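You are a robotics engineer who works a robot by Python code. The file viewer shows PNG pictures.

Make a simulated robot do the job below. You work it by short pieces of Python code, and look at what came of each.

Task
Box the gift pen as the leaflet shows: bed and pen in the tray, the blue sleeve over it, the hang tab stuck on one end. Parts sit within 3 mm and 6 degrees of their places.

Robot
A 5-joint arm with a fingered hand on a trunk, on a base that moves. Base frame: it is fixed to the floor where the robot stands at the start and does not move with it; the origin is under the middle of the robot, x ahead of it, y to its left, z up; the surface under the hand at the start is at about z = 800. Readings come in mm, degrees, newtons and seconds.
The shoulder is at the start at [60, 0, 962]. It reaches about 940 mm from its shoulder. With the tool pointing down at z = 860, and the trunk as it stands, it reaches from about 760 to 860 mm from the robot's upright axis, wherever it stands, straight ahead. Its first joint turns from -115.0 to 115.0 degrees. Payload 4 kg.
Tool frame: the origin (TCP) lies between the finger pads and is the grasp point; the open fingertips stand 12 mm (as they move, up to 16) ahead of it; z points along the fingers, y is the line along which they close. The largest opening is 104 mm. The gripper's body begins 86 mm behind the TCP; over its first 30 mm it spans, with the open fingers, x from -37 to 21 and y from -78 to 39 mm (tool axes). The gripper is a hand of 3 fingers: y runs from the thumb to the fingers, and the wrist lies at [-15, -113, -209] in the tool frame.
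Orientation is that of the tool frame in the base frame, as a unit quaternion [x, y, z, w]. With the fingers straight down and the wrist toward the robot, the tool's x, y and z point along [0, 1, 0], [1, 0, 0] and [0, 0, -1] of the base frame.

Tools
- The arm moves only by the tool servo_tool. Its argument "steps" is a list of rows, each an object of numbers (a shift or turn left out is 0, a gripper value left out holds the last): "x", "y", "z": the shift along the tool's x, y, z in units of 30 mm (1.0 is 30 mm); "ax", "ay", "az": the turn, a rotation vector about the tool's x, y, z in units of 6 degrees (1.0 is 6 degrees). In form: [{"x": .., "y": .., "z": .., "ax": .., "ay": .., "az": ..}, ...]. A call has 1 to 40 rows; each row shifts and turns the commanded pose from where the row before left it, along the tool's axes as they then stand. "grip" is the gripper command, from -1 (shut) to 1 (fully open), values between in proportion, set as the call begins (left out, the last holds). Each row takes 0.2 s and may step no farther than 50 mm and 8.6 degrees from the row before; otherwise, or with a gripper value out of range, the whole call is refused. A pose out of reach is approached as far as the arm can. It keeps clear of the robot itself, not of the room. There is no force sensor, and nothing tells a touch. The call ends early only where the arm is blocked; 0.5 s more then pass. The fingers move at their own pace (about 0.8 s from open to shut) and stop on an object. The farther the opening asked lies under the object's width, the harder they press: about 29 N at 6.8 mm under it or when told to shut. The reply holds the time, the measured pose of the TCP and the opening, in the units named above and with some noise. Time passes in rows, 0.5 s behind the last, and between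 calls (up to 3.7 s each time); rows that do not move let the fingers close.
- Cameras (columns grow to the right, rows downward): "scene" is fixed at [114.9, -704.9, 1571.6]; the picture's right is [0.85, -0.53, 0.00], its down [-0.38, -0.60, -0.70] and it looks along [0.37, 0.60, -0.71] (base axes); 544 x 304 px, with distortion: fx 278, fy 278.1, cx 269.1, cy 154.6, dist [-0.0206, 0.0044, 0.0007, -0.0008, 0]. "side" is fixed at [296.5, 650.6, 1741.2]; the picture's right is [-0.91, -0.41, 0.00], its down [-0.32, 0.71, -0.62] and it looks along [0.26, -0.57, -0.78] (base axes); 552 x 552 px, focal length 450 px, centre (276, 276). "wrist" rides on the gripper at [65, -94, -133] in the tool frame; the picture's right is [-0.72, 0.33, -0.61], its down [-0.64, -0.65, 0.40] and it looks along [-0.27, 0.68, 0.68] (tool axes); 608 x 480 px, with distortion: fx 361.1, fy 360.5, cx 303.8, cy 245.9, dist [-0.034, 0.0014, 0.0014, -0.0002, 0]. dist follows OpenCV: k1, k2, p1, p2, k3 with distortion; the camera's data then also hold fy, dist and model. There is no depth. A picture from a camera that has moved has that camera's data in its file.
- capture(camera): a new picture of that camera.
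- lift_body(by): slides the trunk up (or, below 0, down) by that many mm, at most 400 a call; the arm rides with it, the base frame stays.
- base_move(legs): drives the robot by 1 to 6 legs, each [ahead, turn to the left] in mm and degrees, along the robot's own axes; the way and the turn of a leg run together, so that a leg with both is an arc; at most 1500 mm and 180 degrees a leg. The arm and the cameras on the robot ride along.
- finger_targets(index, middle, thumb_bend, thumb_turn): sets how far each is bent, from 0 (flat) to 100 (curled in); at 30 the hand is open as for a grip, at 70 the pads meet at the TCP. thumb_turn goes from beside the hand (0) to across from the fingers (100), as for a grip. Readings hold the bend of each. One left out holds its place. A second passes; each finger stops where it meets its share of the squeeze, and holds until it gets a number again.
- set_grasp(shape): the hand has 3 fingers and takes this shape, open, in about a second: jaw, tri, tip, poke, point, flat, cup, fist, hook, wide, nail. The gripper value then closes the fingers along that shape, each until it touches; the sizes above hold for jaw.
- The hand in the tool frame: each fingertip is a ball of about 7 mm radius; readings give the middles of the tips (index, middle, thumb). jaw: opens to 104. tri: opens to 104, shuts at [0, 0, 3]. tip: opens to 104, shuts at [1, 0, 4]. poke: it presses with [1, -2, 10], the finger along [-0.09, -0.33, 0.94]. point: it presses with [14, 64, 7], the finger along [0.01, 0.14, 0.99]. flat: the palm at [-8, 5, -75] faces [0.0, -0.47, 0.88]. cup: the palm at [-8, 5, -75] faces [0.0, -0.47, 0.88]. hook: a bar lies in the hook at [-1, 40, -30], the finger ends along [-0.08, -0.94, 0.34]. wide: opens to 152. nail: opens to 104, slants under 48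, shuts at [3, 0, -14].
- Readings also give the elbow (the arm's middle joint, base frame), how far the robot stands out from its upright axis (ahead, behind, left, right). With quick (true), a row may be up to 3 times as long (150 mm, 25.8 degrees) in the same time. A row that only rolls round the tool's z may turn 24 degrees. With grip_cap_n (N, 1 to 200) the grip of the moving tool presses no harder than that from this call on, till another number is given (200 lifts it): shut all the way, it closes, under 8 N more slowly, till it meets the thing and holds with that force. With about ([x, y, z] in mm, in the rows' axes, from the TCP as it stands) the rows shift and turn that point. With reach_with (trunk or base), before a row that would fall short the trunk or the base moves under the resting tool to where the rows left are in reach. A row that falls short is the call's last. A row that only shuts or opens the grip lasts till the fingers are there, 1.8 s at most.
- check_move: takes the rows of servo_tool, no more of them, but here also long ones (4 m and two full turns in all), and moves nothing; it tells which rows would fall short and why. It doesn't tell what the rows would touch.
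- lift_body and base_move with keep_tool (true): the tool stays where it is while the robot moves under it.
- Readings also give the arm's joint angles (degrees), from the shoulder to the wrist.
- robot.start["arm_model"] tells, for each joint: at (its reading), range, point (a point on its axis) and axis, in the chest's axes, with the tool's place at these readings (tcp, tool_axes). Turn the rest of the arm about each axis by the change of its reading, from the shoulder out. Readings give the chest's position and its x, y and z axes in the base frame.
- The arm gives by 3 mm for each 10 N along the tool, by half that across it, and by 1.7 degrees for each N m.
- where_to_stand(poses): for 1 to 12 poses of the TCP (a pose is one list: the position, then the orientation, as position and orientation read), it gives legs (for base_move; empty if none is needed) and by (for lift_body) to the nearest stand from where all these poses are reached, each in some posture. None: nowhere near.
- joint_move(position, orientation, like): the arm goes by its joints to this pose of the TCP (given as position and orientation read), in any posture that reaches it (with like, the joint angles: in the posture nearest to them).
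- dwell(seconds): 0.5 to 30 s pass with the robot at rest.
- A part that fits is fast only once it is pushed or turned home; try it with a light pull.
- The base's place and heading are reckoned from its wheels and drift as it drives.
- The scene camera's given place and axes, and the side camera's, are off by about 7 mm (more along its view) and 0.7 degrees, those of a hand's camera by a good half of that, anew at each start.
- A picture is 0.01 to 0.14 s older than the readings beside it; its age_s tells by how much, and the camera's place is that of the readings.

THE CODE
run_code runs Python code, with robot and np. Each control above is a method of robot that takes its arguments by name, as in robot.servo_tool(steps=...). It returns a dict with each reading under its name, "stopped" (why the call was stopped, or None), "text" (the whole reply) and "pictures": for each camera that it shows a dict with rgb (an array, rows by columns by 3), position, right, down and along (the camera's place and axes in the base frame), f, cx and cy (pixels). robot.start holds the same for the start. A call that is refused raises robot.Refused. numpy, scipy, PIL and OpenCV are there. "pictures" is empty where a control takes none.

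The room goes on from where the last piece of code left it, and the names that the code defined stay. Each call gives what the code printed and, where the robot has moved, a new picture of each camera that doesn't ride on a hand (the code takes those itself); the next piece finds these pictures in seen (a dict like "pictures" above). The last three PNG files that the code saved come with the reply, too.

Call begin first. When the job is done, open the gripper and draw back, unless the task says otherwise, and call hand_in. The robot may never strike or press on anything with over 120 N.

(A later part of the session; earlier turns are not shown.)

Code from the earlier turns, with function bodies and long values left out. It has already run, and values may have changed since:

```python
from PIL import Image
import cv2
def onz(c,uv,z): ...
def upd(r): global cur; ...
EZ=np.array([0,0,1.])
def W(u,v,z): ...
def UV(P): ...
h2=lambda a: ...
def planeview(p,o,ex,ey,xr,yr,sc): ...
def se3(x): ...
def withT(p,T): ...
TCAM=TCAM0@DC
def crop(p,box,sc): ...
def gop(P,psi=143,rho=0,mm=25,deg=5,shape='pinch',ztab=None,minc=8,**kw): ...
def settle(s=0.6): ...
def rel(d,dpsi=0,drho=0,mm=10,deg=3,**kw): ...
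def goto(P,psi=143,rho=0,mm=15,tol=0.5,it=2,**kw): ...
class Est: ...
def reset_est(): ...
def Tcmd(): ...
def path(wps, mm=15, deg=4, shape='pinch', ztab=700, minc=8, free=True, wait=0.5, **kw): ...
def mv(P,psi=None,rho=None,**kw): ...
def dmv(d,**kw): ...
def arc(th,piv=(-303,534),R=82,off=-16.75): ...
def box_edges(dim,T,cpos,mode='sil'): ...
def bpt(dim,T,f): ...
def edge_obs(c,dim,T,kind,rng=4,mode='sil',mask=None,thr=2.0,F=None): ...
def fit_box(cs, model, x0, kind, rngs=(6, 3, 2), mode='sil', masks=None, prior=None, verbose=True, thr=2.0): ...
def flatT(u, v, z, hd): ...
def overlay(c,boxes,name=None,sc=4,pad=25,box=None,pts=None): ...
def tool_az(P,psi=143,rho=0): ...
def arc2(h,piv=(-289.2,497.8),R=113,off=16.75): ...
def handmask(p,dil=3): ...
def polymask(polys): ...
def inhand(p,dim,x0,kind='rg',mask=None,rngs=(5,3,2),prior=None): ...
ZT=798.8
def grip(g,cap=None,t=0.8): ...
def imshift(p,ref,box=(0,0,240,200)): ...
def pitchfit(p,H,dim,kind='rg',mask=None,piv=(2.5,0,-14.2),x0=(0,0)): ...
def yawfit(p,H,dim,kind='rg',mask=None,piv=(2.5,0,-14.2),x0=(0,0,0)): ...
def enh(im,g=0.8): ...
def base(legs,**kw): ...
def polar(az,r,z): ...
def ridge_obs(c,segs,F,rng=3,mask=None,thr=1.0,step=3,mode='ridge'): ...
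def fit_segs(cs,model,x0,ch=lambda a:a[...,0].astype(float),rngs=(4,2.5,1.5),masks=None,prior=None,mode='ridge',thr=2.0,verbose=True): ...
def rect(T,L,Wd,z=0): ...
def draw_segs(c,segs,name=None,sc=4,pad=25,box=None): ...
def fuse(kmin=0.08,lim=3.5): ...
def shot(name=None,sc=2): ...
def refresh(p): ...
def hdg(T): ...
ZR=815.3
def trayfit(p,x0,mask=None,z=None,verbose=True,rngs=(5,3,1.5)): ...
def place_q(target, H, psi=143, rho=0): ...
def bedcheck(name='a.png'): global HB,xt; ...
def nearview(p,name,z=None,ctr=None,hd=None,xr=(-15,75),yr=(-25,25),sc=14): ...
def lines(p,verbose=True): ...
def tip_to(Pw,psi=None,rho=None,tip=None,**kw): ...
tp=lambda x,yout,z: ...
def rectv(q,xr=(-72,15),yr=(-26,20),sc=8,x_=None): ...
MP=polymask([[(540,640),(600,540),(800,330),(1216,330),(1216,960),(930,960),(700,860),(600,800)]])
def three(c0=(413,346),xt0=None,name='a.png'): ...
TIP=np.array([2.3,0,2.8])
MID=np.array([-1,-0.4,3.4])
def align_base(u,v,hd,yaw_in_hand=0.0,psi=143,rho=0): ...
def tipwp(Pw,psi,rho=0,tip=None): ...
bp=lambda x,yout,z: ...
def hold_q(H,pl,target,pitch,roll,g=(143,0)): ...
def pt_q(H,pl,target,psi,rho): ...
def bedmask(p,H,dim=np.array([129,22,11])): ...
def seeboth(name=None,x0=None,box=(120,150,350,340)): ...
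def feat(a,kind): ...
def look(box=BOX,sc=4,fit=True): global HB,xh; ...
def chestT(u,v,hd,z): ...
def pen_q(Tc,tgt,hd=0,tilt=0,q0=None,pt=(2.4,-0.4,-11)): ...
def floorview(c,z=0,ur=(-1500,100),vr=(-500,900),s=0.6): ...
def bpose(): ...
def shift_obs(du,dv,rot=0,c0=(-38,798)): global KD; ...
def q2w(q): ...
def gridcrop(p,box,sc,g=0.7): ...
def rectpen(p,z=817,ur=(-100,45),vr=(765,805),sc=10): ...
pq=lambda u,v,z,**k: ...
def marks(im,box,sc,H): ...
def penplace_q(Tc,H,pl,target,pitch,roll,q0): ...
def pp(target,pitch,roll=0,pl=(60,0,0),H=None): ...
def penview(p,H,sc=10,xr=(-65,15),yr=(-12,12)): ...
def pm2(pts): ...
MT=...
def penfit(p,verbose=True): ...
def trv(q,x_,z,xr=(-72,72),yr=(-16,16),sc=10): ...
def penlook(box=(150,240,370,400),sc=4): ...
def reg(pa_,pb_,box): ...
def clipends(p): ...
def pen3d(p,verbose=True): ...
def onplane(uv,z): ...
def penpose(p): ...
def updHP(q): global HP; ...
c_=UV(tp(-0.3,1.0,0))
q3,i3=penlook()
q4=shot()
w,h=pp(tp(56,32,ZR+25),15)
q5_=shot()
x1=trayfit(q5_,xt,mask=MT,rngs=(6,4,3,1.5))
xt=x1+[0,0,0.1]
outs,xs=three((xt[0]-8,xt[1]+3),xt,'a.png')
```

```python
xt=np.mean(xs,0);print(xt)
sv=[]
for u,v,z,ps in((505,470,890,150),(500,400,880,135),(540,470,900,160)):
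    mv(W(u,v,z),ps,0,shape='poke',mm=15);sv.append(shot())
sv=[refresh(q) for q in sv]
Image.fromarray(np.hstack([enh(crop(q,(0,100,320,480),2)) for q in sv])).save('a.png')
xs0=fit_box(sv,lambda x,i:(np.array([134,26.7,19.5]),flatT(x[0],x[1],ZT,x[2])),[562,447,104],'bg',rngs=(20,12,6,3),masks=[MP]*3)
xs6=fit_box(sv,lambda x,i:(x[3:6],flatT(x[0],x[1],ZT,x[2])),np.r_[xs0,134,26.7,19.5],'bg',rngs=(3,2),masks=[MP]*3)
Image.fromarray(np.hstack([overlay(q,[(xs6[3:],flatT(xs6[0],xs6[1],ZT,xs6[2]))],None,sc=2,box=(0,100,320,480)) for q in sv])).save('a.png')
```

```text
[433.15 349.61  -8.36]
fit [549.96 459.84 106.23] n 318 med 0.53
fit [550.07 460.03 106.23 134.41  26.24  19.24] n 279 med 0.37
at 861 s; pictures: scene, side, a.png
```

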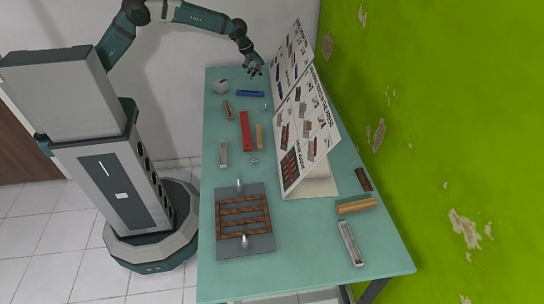

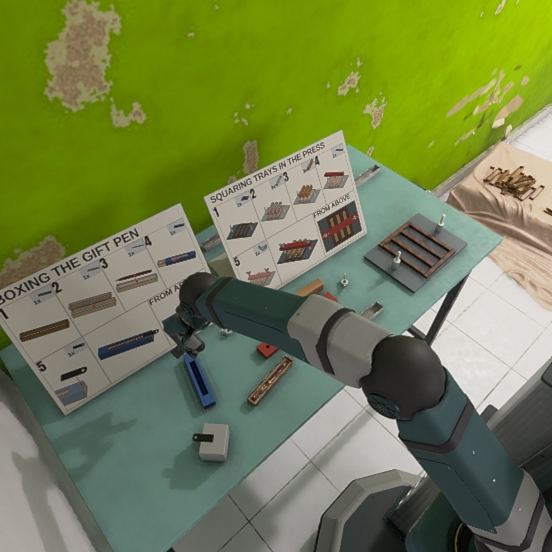

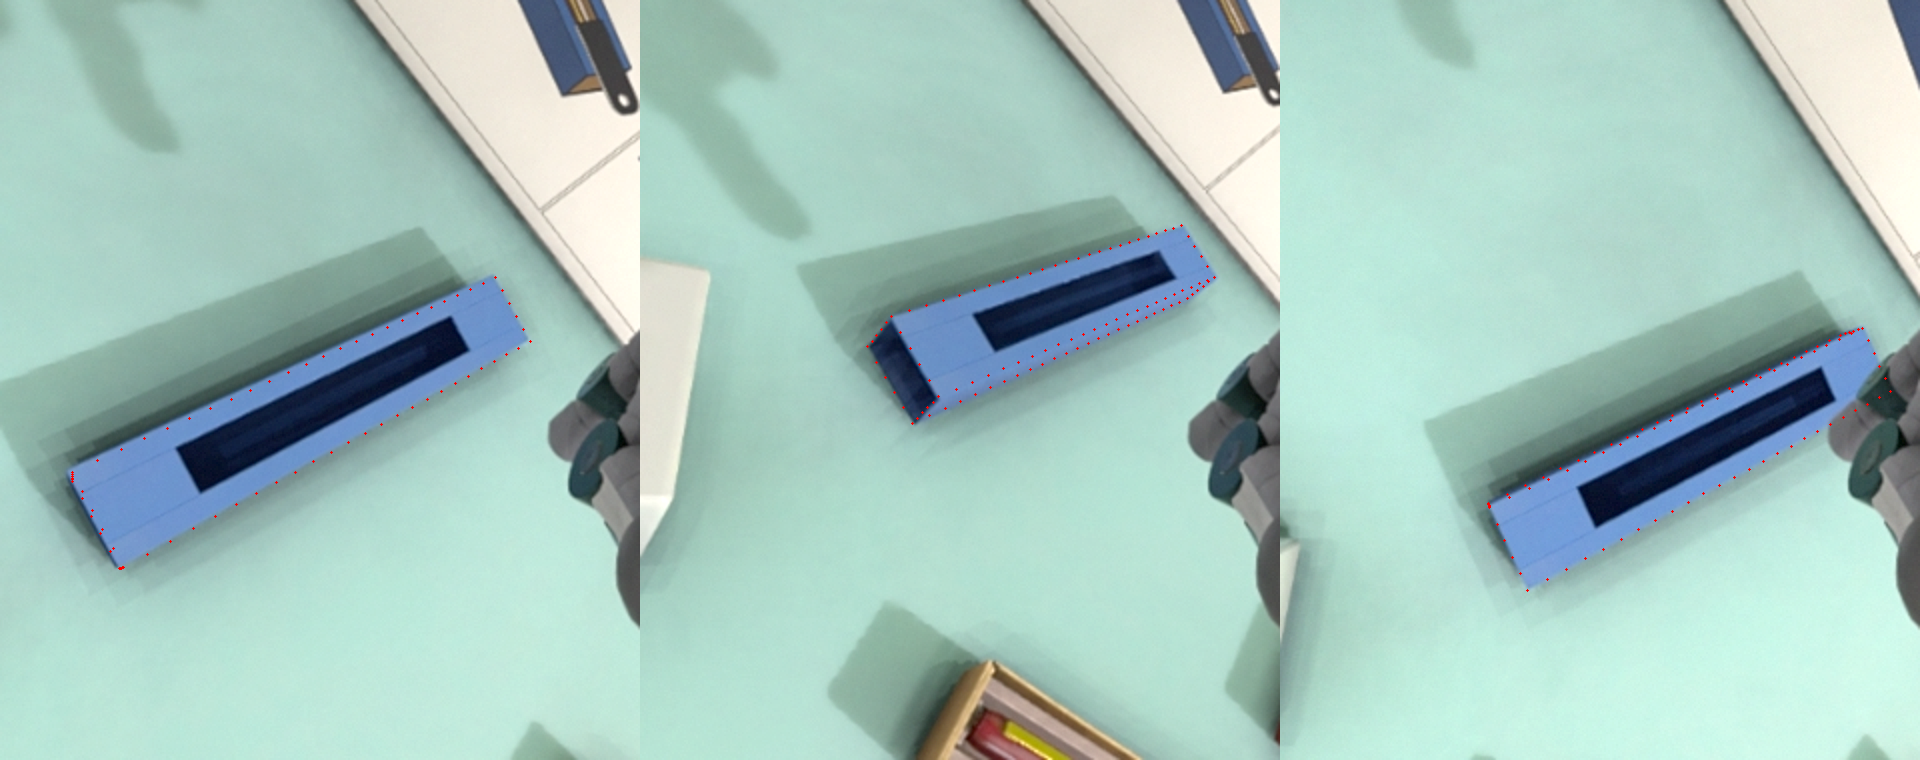

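```python
xsl=xs6[:3].copy()
def slv(q,x_,z,xr=(-72,72),yr=(-18,18),sc=10,g=0.7):
    T=flatT(x_[0],x_[1],z,x_[2]);im=enh(planeview(q,T[:3,3],-T[:3,0],-T[:3,1],xr,yr,sc),g).copy()
    for y in range(-20,21,2): cv2.line(im,(0,int((yr[1]-y)*sc)),(20 if y%10==0 else 8,int((yr[1]-y)*sc)),(255,0,0),1)
    for x in range(-150,151,5):
        X=int((-x-xr[0])*sc);cv2.line(im,(X,0),(X,10),(255,0,0),1)
        if x%10==0: cv2.putText(im,str(x),(X-8,22),0,0.4,(255,0,0),1)
    return im
Image.fromarray(np.vstack([slv(q,xsl,ZT+19) for q in sv])).save('a.png')
mv(W(545,385,850),118,0,shape='poke',mm=12);qm=shot('c.png')
Ts=flatT(xsl[0],xsl[1],ZT,xsl[2])
im=enh(planeview(qm,(Ts@[-67,0,0,1])[:3],Ts[:3,1],EZ,(-20,20),(-5,25),25),0.5).copy()
for z in range(0,22,2): cv2.line(im,(0,int((25-z)*25)),(25,int((25-z)*25)),(255,0,0),1)
for y in range(-16,17,2): cv2.line(im,(int((y+20)*25),0),(int((y+20)*25),25 if y%10 else 45),(255,0,0),1)
Image.fromarray(im).save('b.png');print((np.linalg.inv(Ts)@np.r_[qm['position'],1]))
```

```text
[-228.86  -38.8   134.63    1.  ]
at 864 s; pictures: scene, side, a.png, c.png, b.png
```

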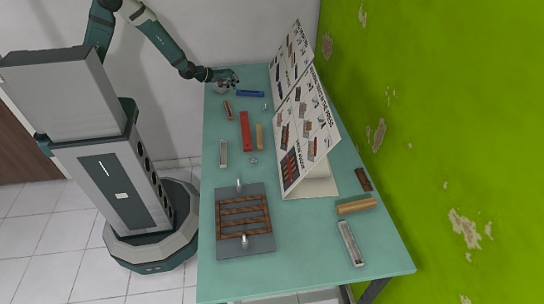

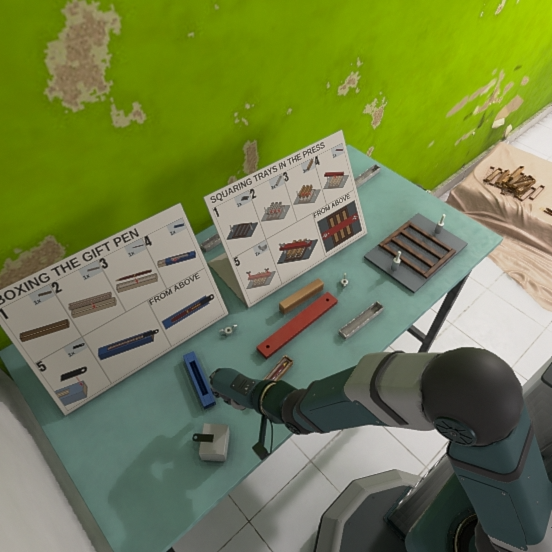

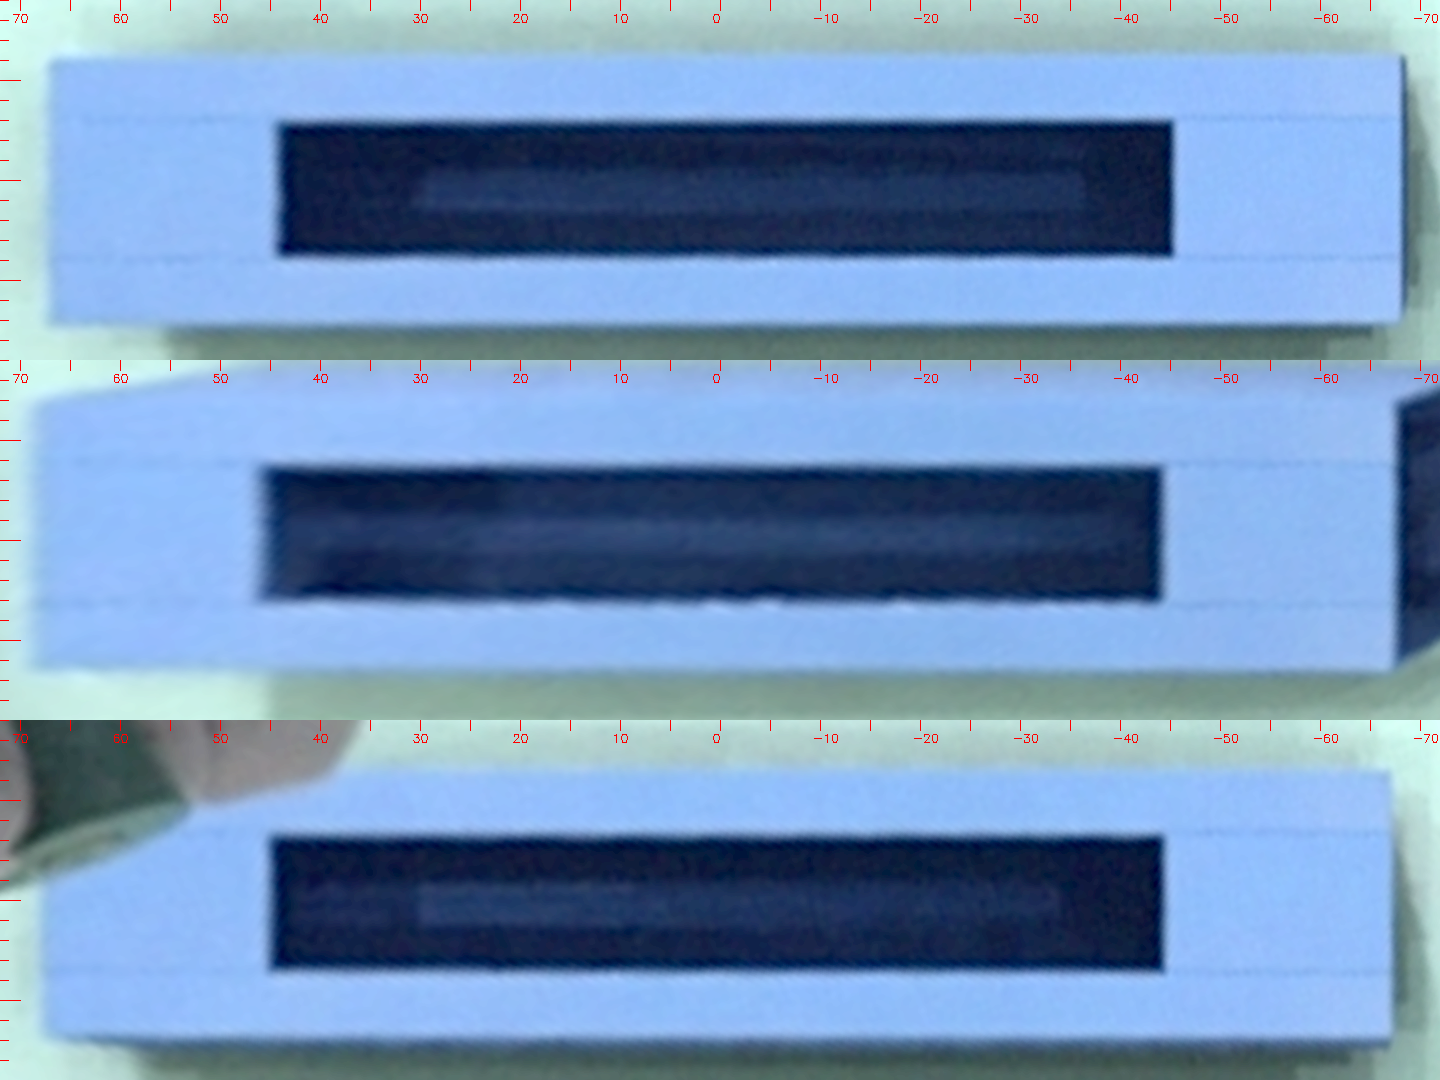

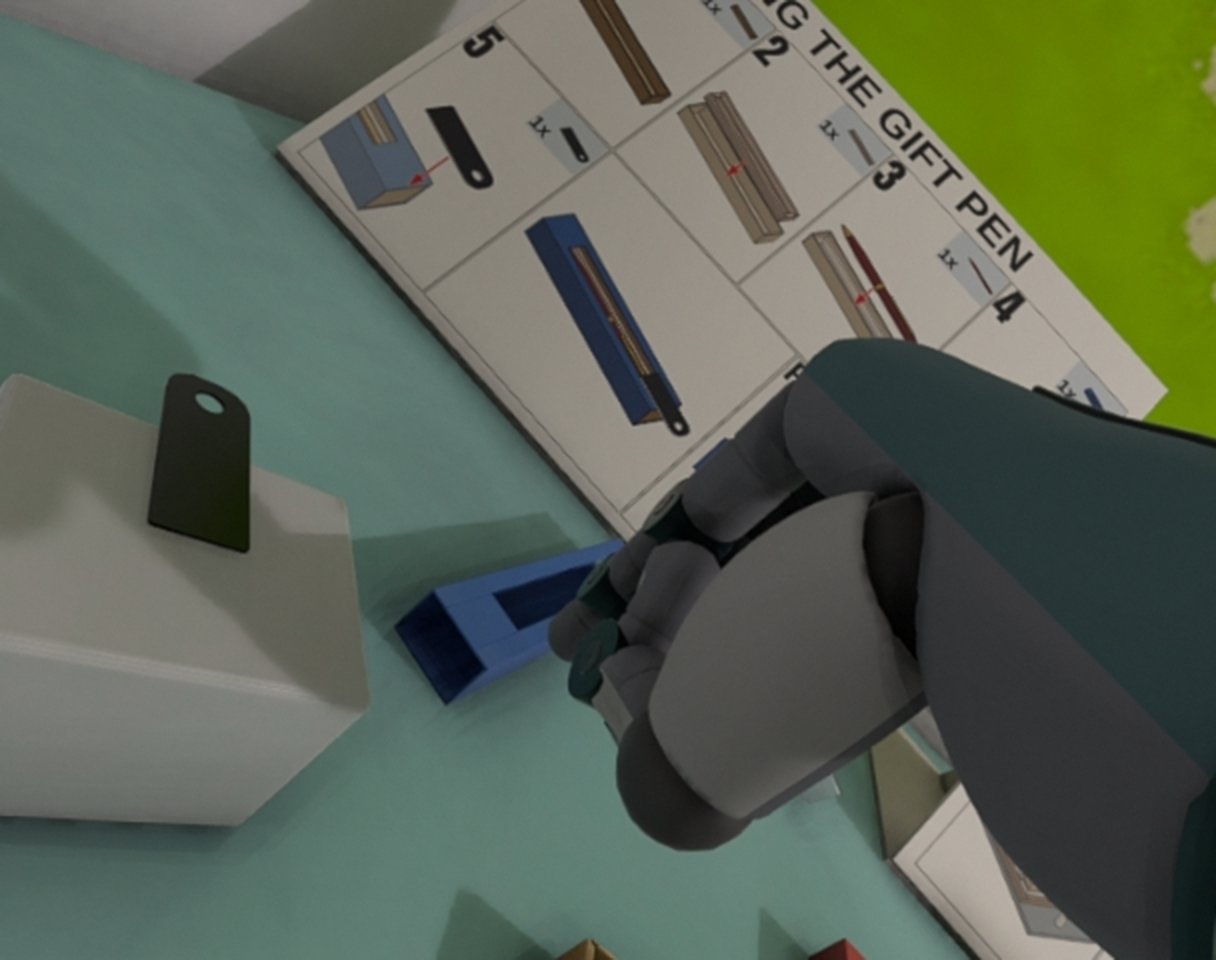

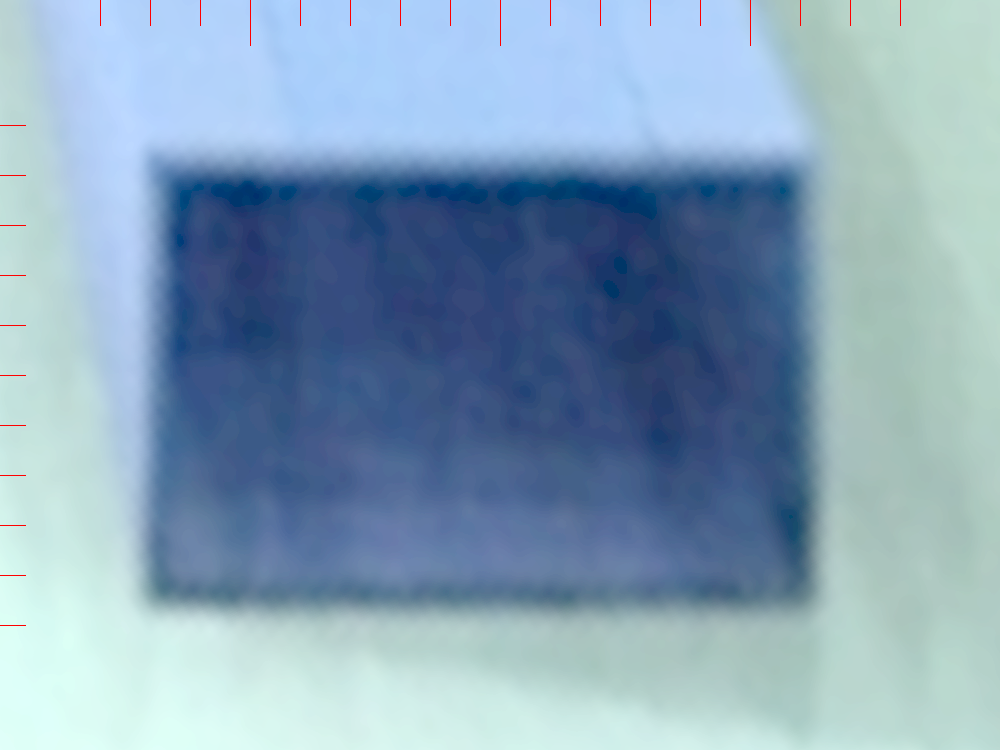

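```python
SH=18.2;SD=np.array([135.2,26.6,SH])
Ts=flatT(xsl[0],xsl[1],0,xsl[2]);sp=lambda x,yout,z:(Ts@[x,-yout,z,1])[:3]
mv(W(545,400,880),135,0,shape='poke')
tip_to(sp(-36.5,0,ZT+SH+14),135,0,shape='poke')
tip_to(sp(-36.5,0,ZT+SH+3.2),135,0,shape='poke',mm=2,free=False)
p=shot();H0_=UV(sp(-36.5,0,0))[:2]
dirn=np.array([np.cos(np.radians(-8)),np.sin(np.radians(-8))])
path([tipwp(W(*(H0_+dirn*s),ZT+SH+3.2),135,0,TIP) for s in(20,40,60,80)],mm=5,shape='poke',free=False)
p2=shot();Image.fromarray(np.hstack([p['rgb'],p2['rgb']])).resize((1824,720)).save('a.png')
```

```text
at 874 s; pictures: scene, side, a.png
```

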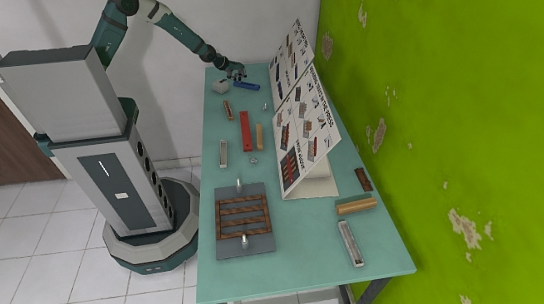

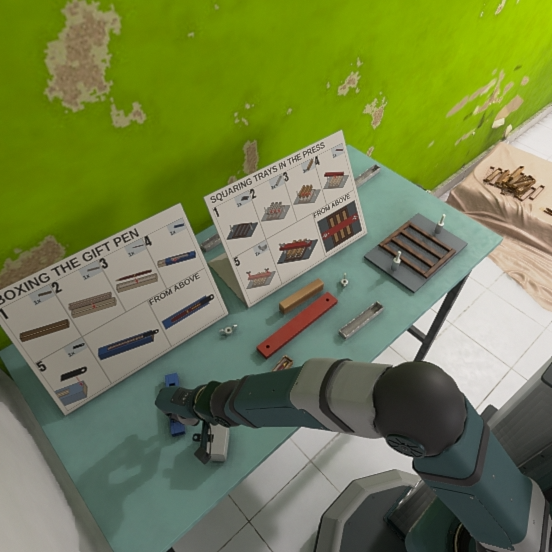

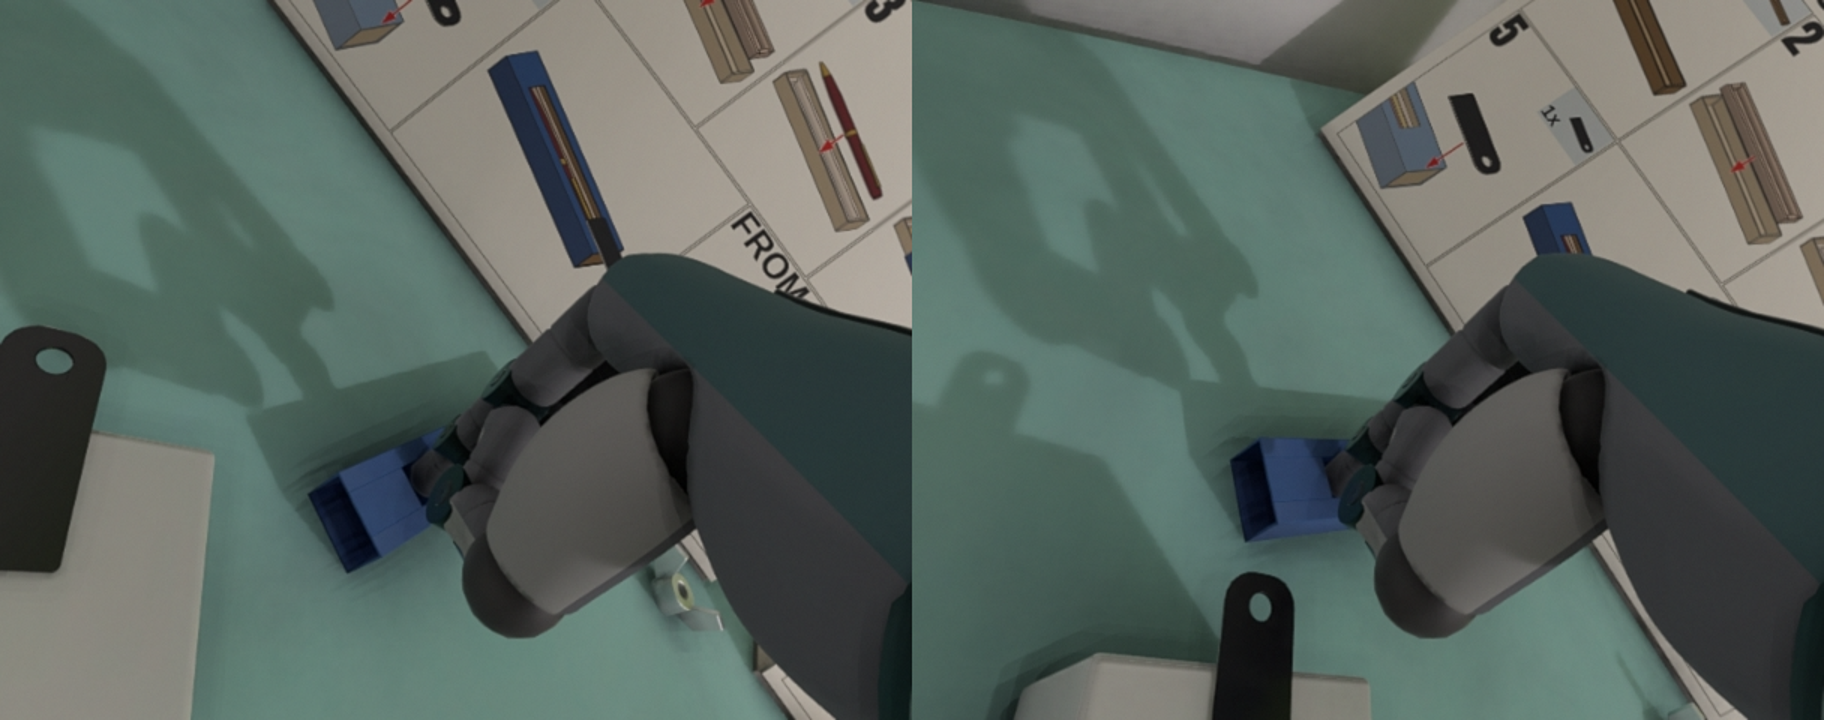

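```python
x_=fit_box([p2],lambda x,i:(SD,flatT(x[0],x[1],ZT,x[2])),[621,446,120],'bg',rngs=(15,10,6,3),masks=[MP])
H1=H0_+dirn*80
path([tipwp(W(*H1,ZT+SH+4.5),135,0,TIP)],mm=1,shape='poke',free=False)
path([tipwp(W(*(H1+dirn*s),ZT+SH+4.5),135,0,TIP) for s in(20,40)],mm=4,shape='poke',free=False)
p3=shot('a.png')
x_=fit_box([p3],lambda x,i:(SD,flatT(x[0],x[1],ZT,x[2])),[653,435,135],'bg',rngs=(15,10,6,3),masks=[MP])
```

```text
fit [622.11 449.86 118.42] n 47 med 0.29
fit [657.09 441.51 126.53] n 46 med 0.34
at 879 s; pictures: scene, side, a.png
```

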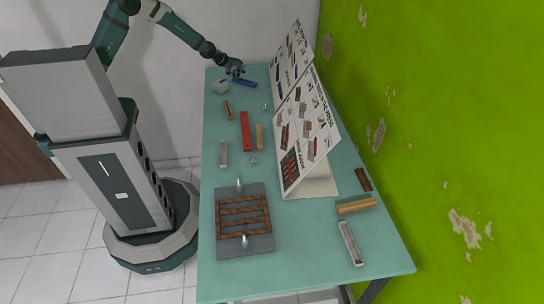

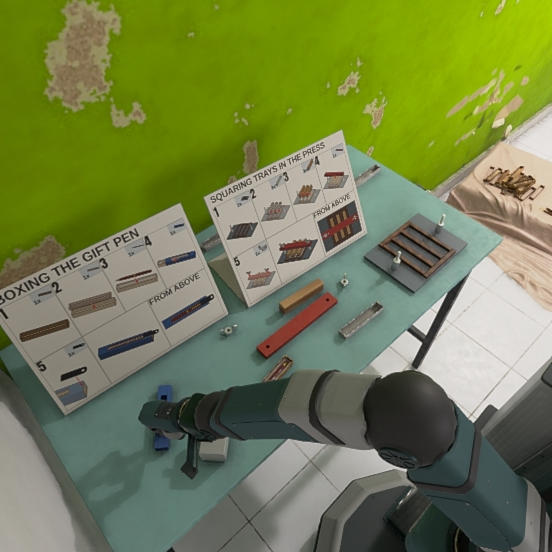

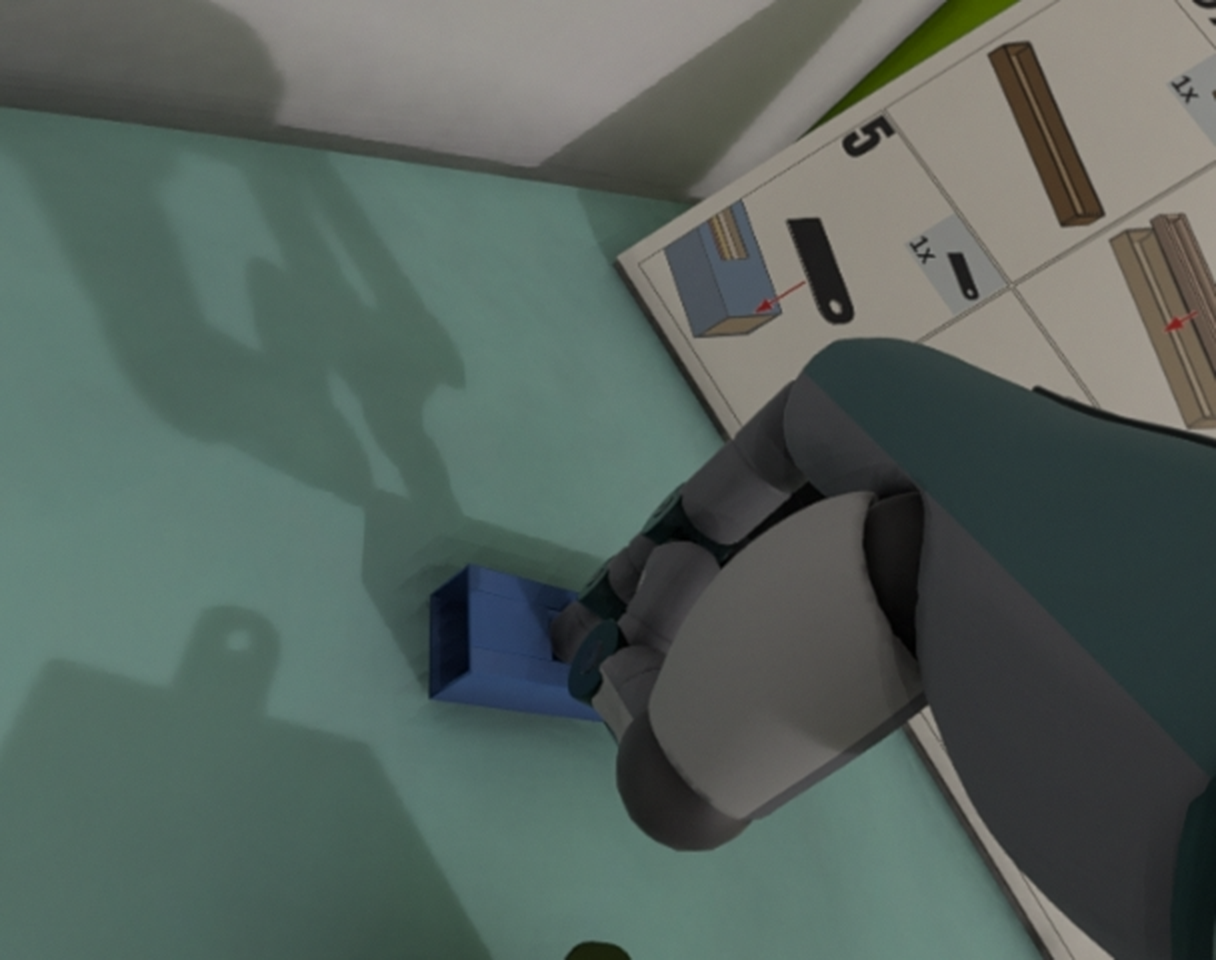

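```python
xsl=x_.copy();dmv([0,0,25],mm=5,shape='poke')
Ts=flatT(xsl[0],xsl[1],0,xsl[2])
def arcpush(x_,piv,start,angs,z,psi=135):
    T=flatT(x_[0],x_[1],0,x_[2]);c=UV((T@[piv,0,0,1])[:3])[:2];s=UV((T@[start[0],-start[1],0,1])[:3])[:2]-c
    o=[]
    for a in np.radians(angs):
        r=c+[s[0]*np.cos(a)-s[1]*np.sin(a),s[0]*np.sin(a)+s[1]*np.cos(a)];o.append(tipwp(W(r[0],r[1],z),psi,0,TIP))
    return o
tip_to(sp(54,-27,850),135,0,shape='poke')
tip_to(sp(54,-27,ZT+11.5),135,0,shape='poke',mm=5)
path(arcpush(xsl,-67,(54,-20.3),np.arange(0,38.1,4.75),ZT+11.5),mm=4,shape='poke',free=False)
path(arcpush(xsl,-67,(54,-20.3),[35],ZT+12),mm=4,shape='poke',wait=0);dmv([0,0,40],mm=8,shape='poke')
mv(W(600,470,890),150,0,shape='poke');p=shot('a.png')
x_=fit_box([p],lambda x,i:(SD,flatT(x[0],x[1],ZT,x[2])),[632,405,165],'bg',rngs=(20,12,6,3),masks=[MP])
overlay(p,[(SD,flatT(x_[0],x_[1],ZT,x_[2]))],'b.png',sc=3,pad=40);
```

```text
fit [623.47 403.56 157.85] n 96 med 0.26
at 895 s; pictures: scene, side, a.png, b.png
```

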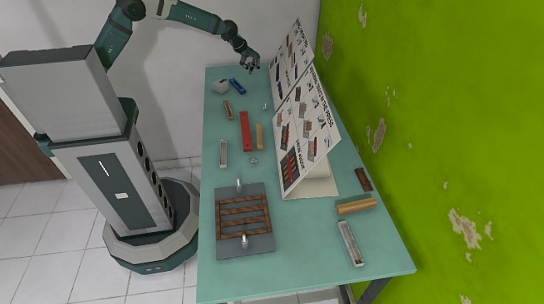

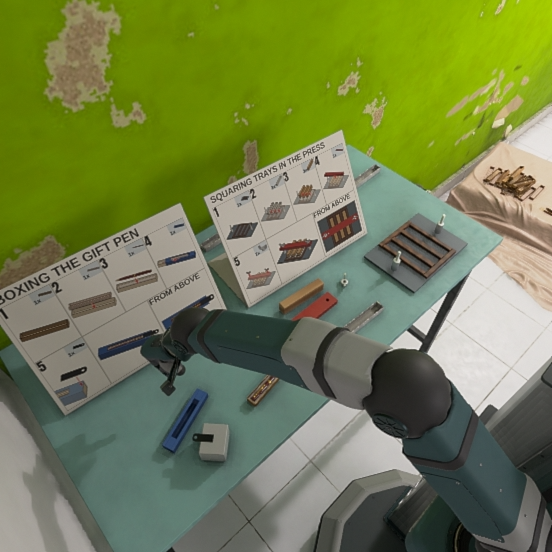

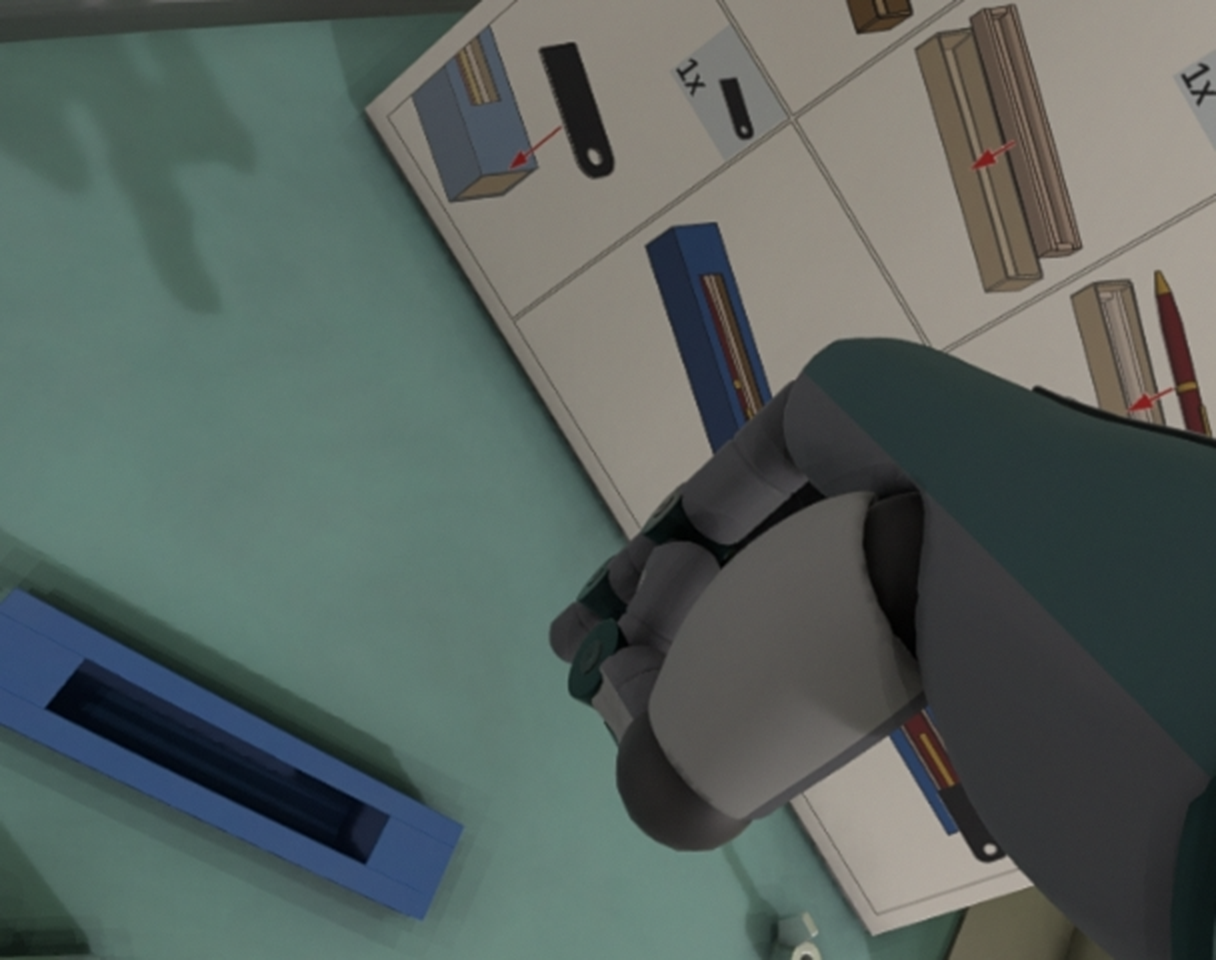

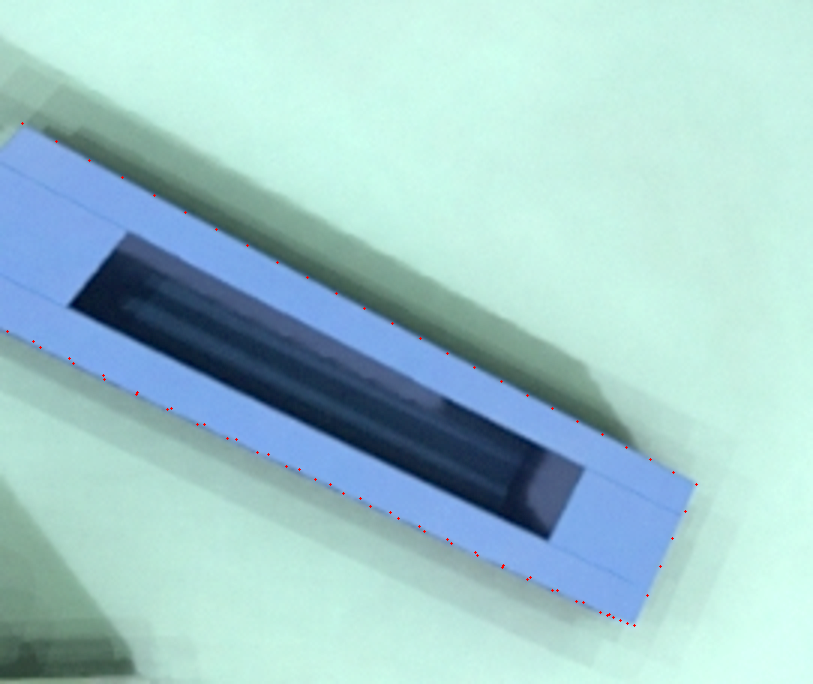

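```python
print('tab',UV(onz(qm,h2([(209,403),(149,522),(249,551),(215,380)]),845.3)));print('block',UV(onz(qm,h2([(15,375),(346,498),(370,708)]),845)))
xsl=x_.copy();Ts=flatT(xsl[0],xsl[1],0,xsl[2])
H0_=UV(sp(-20,0,0))[:2];print(H0_)
tip_to(W(*H0_,870),146,0,shape='poke')
tip_to(W(*H0_,ZT+SH+12),146,0,shape='poke',mm=8)
tip_to(W(*H0_,ZT+SH+4.5),146,0,shape='poke',mm=2,free=False)
path([tipwp(W(*(H0_+np.array([48,32])*s),ZT+SH+4.5),146,0,TIP) for s in(0.5,1)],mm=4,shape='poke',free=False)
dmv([0,0,30],mm=6,shape='poke')
mv(W(655,475,895),148,0,shape='poke');p=shot('a.png')
x_=fit_box([p],lambda x,i:(SD,flatT(x[0],x[1],ZT,x[2])),[671,434,161],'bg',rngs=(20,12,6,3),masks=[MP])
```

```text
tab [[635.28 347.42 845.3 ]
 [616.35 316.52 845.3 ]
 [605.06 327.73 845.3 ]
 [640.34 353.92 845.3 ]]
block [[647.46 317.57 845.  ]
 [606.1  359.11 845.  ]
 [572.02 323.   845.  ]]
[641.99 396.02]
fit [665.02 430.81 172.87] n 75 med 0.26
at 909 s; pictures: scene, side, a.png
```

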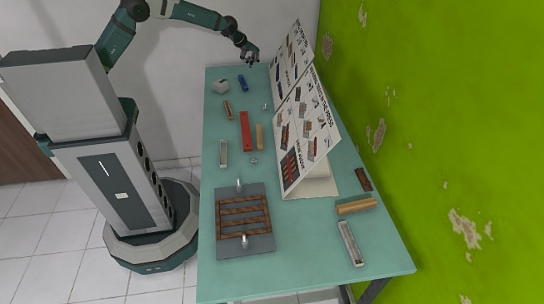

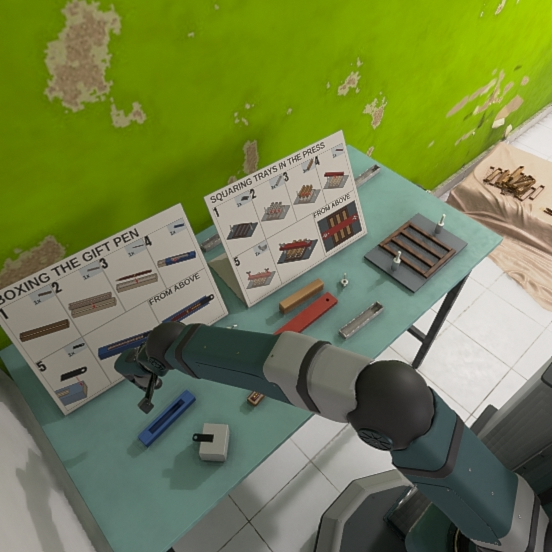

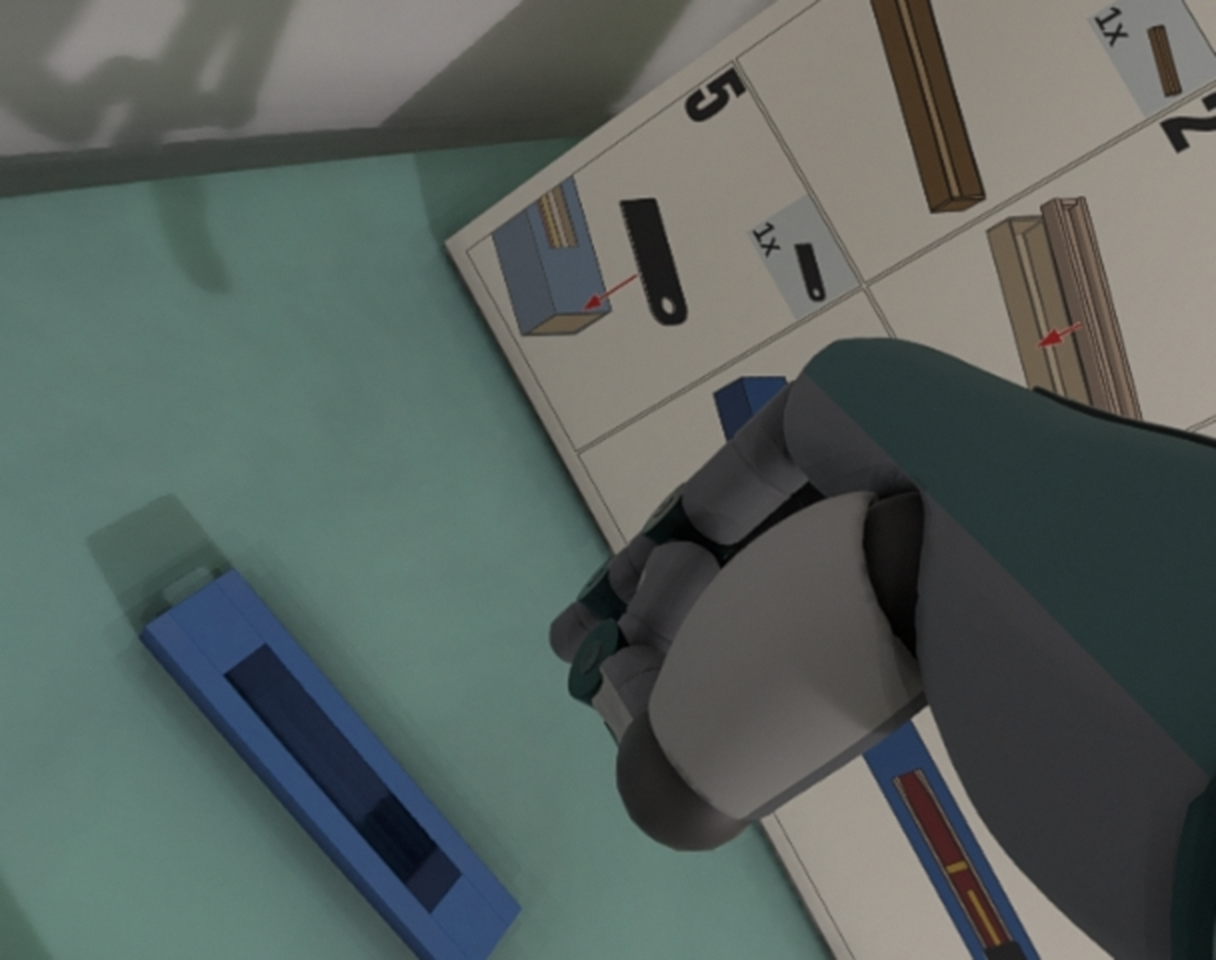

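```python
xsl=np.array([x_[0],x_[1],x_[2]-180])
mv(W(445,395,890),143,0,shape='poke',mm=20)
align_base(xt[0],xt[1],xt[2],psi=141)
mv(W(440,395,885),143,0,shape='poke');p=shot()
x1=trayfit(p,xt,mask=MP,rngs=(10,6,3,1.5))
mv(W(430,360,860),141,0,shape='poke');p2=shot()
x2=trayfit(p2,x1,mask=MP,rngs=(5,3,1.5))
print(tool_az(W(x1[0],x1[1],812),141,0))
Image.fromarray(np.vstack([trv(p,x1,ZR),trv(p2,x2,ZR)])).save('a.png')
upd(robot.set_grasp(shape='jaw'));grip(-0.15,cap=4)
```

```text
base ahead -57.42795587889861
base [-19.2, 321.4, 67.8] uv [ 286.59 -146.74] hd from +u 1.49 chest [-16.5, 319.2, 1000.2] shoulder [ 345.64 -144.75 1000.2 ]
segs [433.95 349.79  -8.73] n 88 med 0.27
segs [433.83 349.91  -8.45] n 79 med 0.32
-8.406681071465576
grip -0.15 gap 44.4 [[5.9, 29.6, 4.2], [-10.7, 29.4, 4.6], [0.2, -29.5, 3.4]] [53.0, 53.0, 53.0, 100.0]
at 921 s; pictures: scene, side, a.png
```

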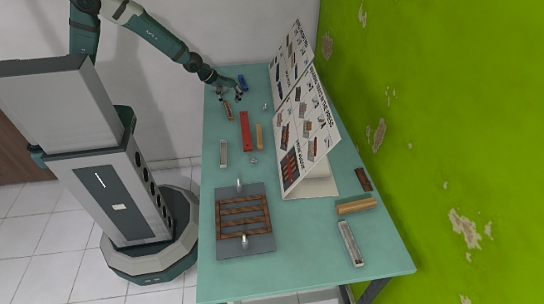

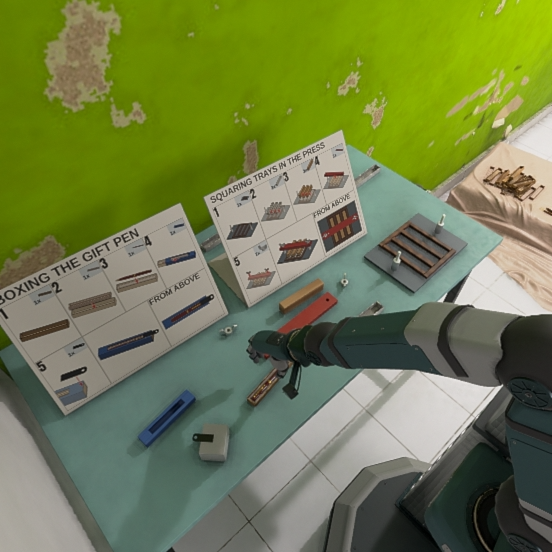

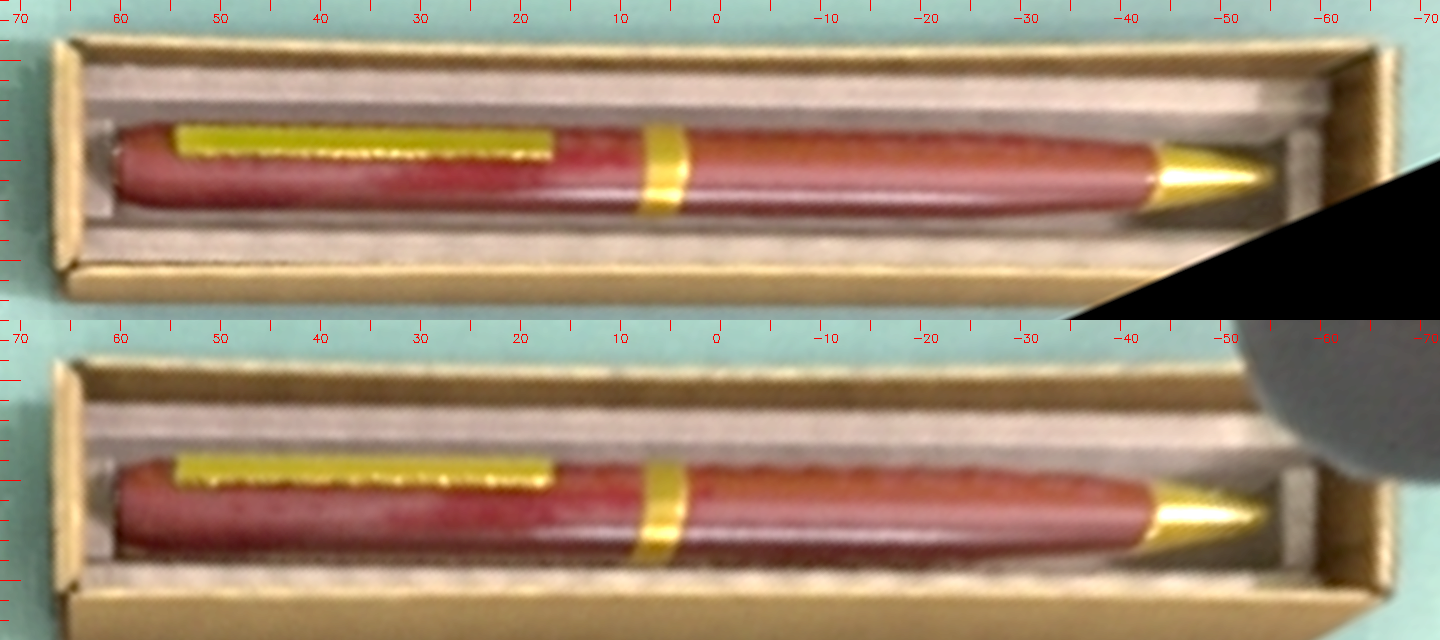

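```python
xt=np.array([433.9,349.85,-8.3]);Tt=flatT(xt[0],xt[1],0,xt[2]);MID=np.array(MID)
tip_to(tp(-3,0,835),141,0,tip=MID,shape='jaw')
tip_to(tp(-3,0,810.6),141,0,tip=MID,mm=4,shape='jaw')
j0=shot()
grip(-1,cap=4,t=1.5);j1=shot()
HT0=np.linalg.inv(Tcmd())@flatT(xt[0],xt[1],ZT,xt[2]);print(HT0.round(3))
dmv([0,0,5],mm=2,shape='jaw');dmv([0,0,20],mm=5,shape='jaw');j2=shot('b.png')
def heldview(p,H,z=16.5,xr=(-72,20),yr=(-26,18),sc=10):
    c=withT(p,TCAM);T=H@se3([0,0,z,0,0,0]);im=enh(planeview(c,T[:3,3],-T[:3,0],-T[:3,1],xr,yr,sc),0.75).copy()
    for y in range(-30,21,2): cv2.line(im,(0,int((yr[1]-y)*sc)),(20 if y%10==0 else 8,int((yr[1]-y)*sc)),(255,0,0),1)
    for x in range(-150,151,5):
        X=int((-x-xr[0])*sc);cv2.line(im,(X,0),(X,10),(255,0,0),1)
        if x%10==0: cv2.putText(im,str(x),(X-8,22),0,0.4,(255,0,0),1)
    for y in(-11.02,11.02):
        for X in range(0,im.shape[1],40): cv2.circle(im,(X,int(round((yr[1]-y)*sc))),1,(255,0,0),-1)
    return im
Image.fromarray(np.vstack([heldview(q,HT0) for q in(j0,j1,j2)])).save('a.png')
```

```text
grip -1 gap 17.0 [[6.2, 14.4, 5.3], [-11.7, 15.6, 4.1], [0.3, -21.3, 3.2]] [64.0, 64.0, 61.0, 100.0]
[[ 1.   -0.    0.    1.96]
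 [-0.   -1.    0.03 -0.74]
 [-0.   -0.03 -1.   15.12]
 [ 0.    0.    0.    1.  ]]
at 931 s; pictures: scene, side, b.png, a.png
```

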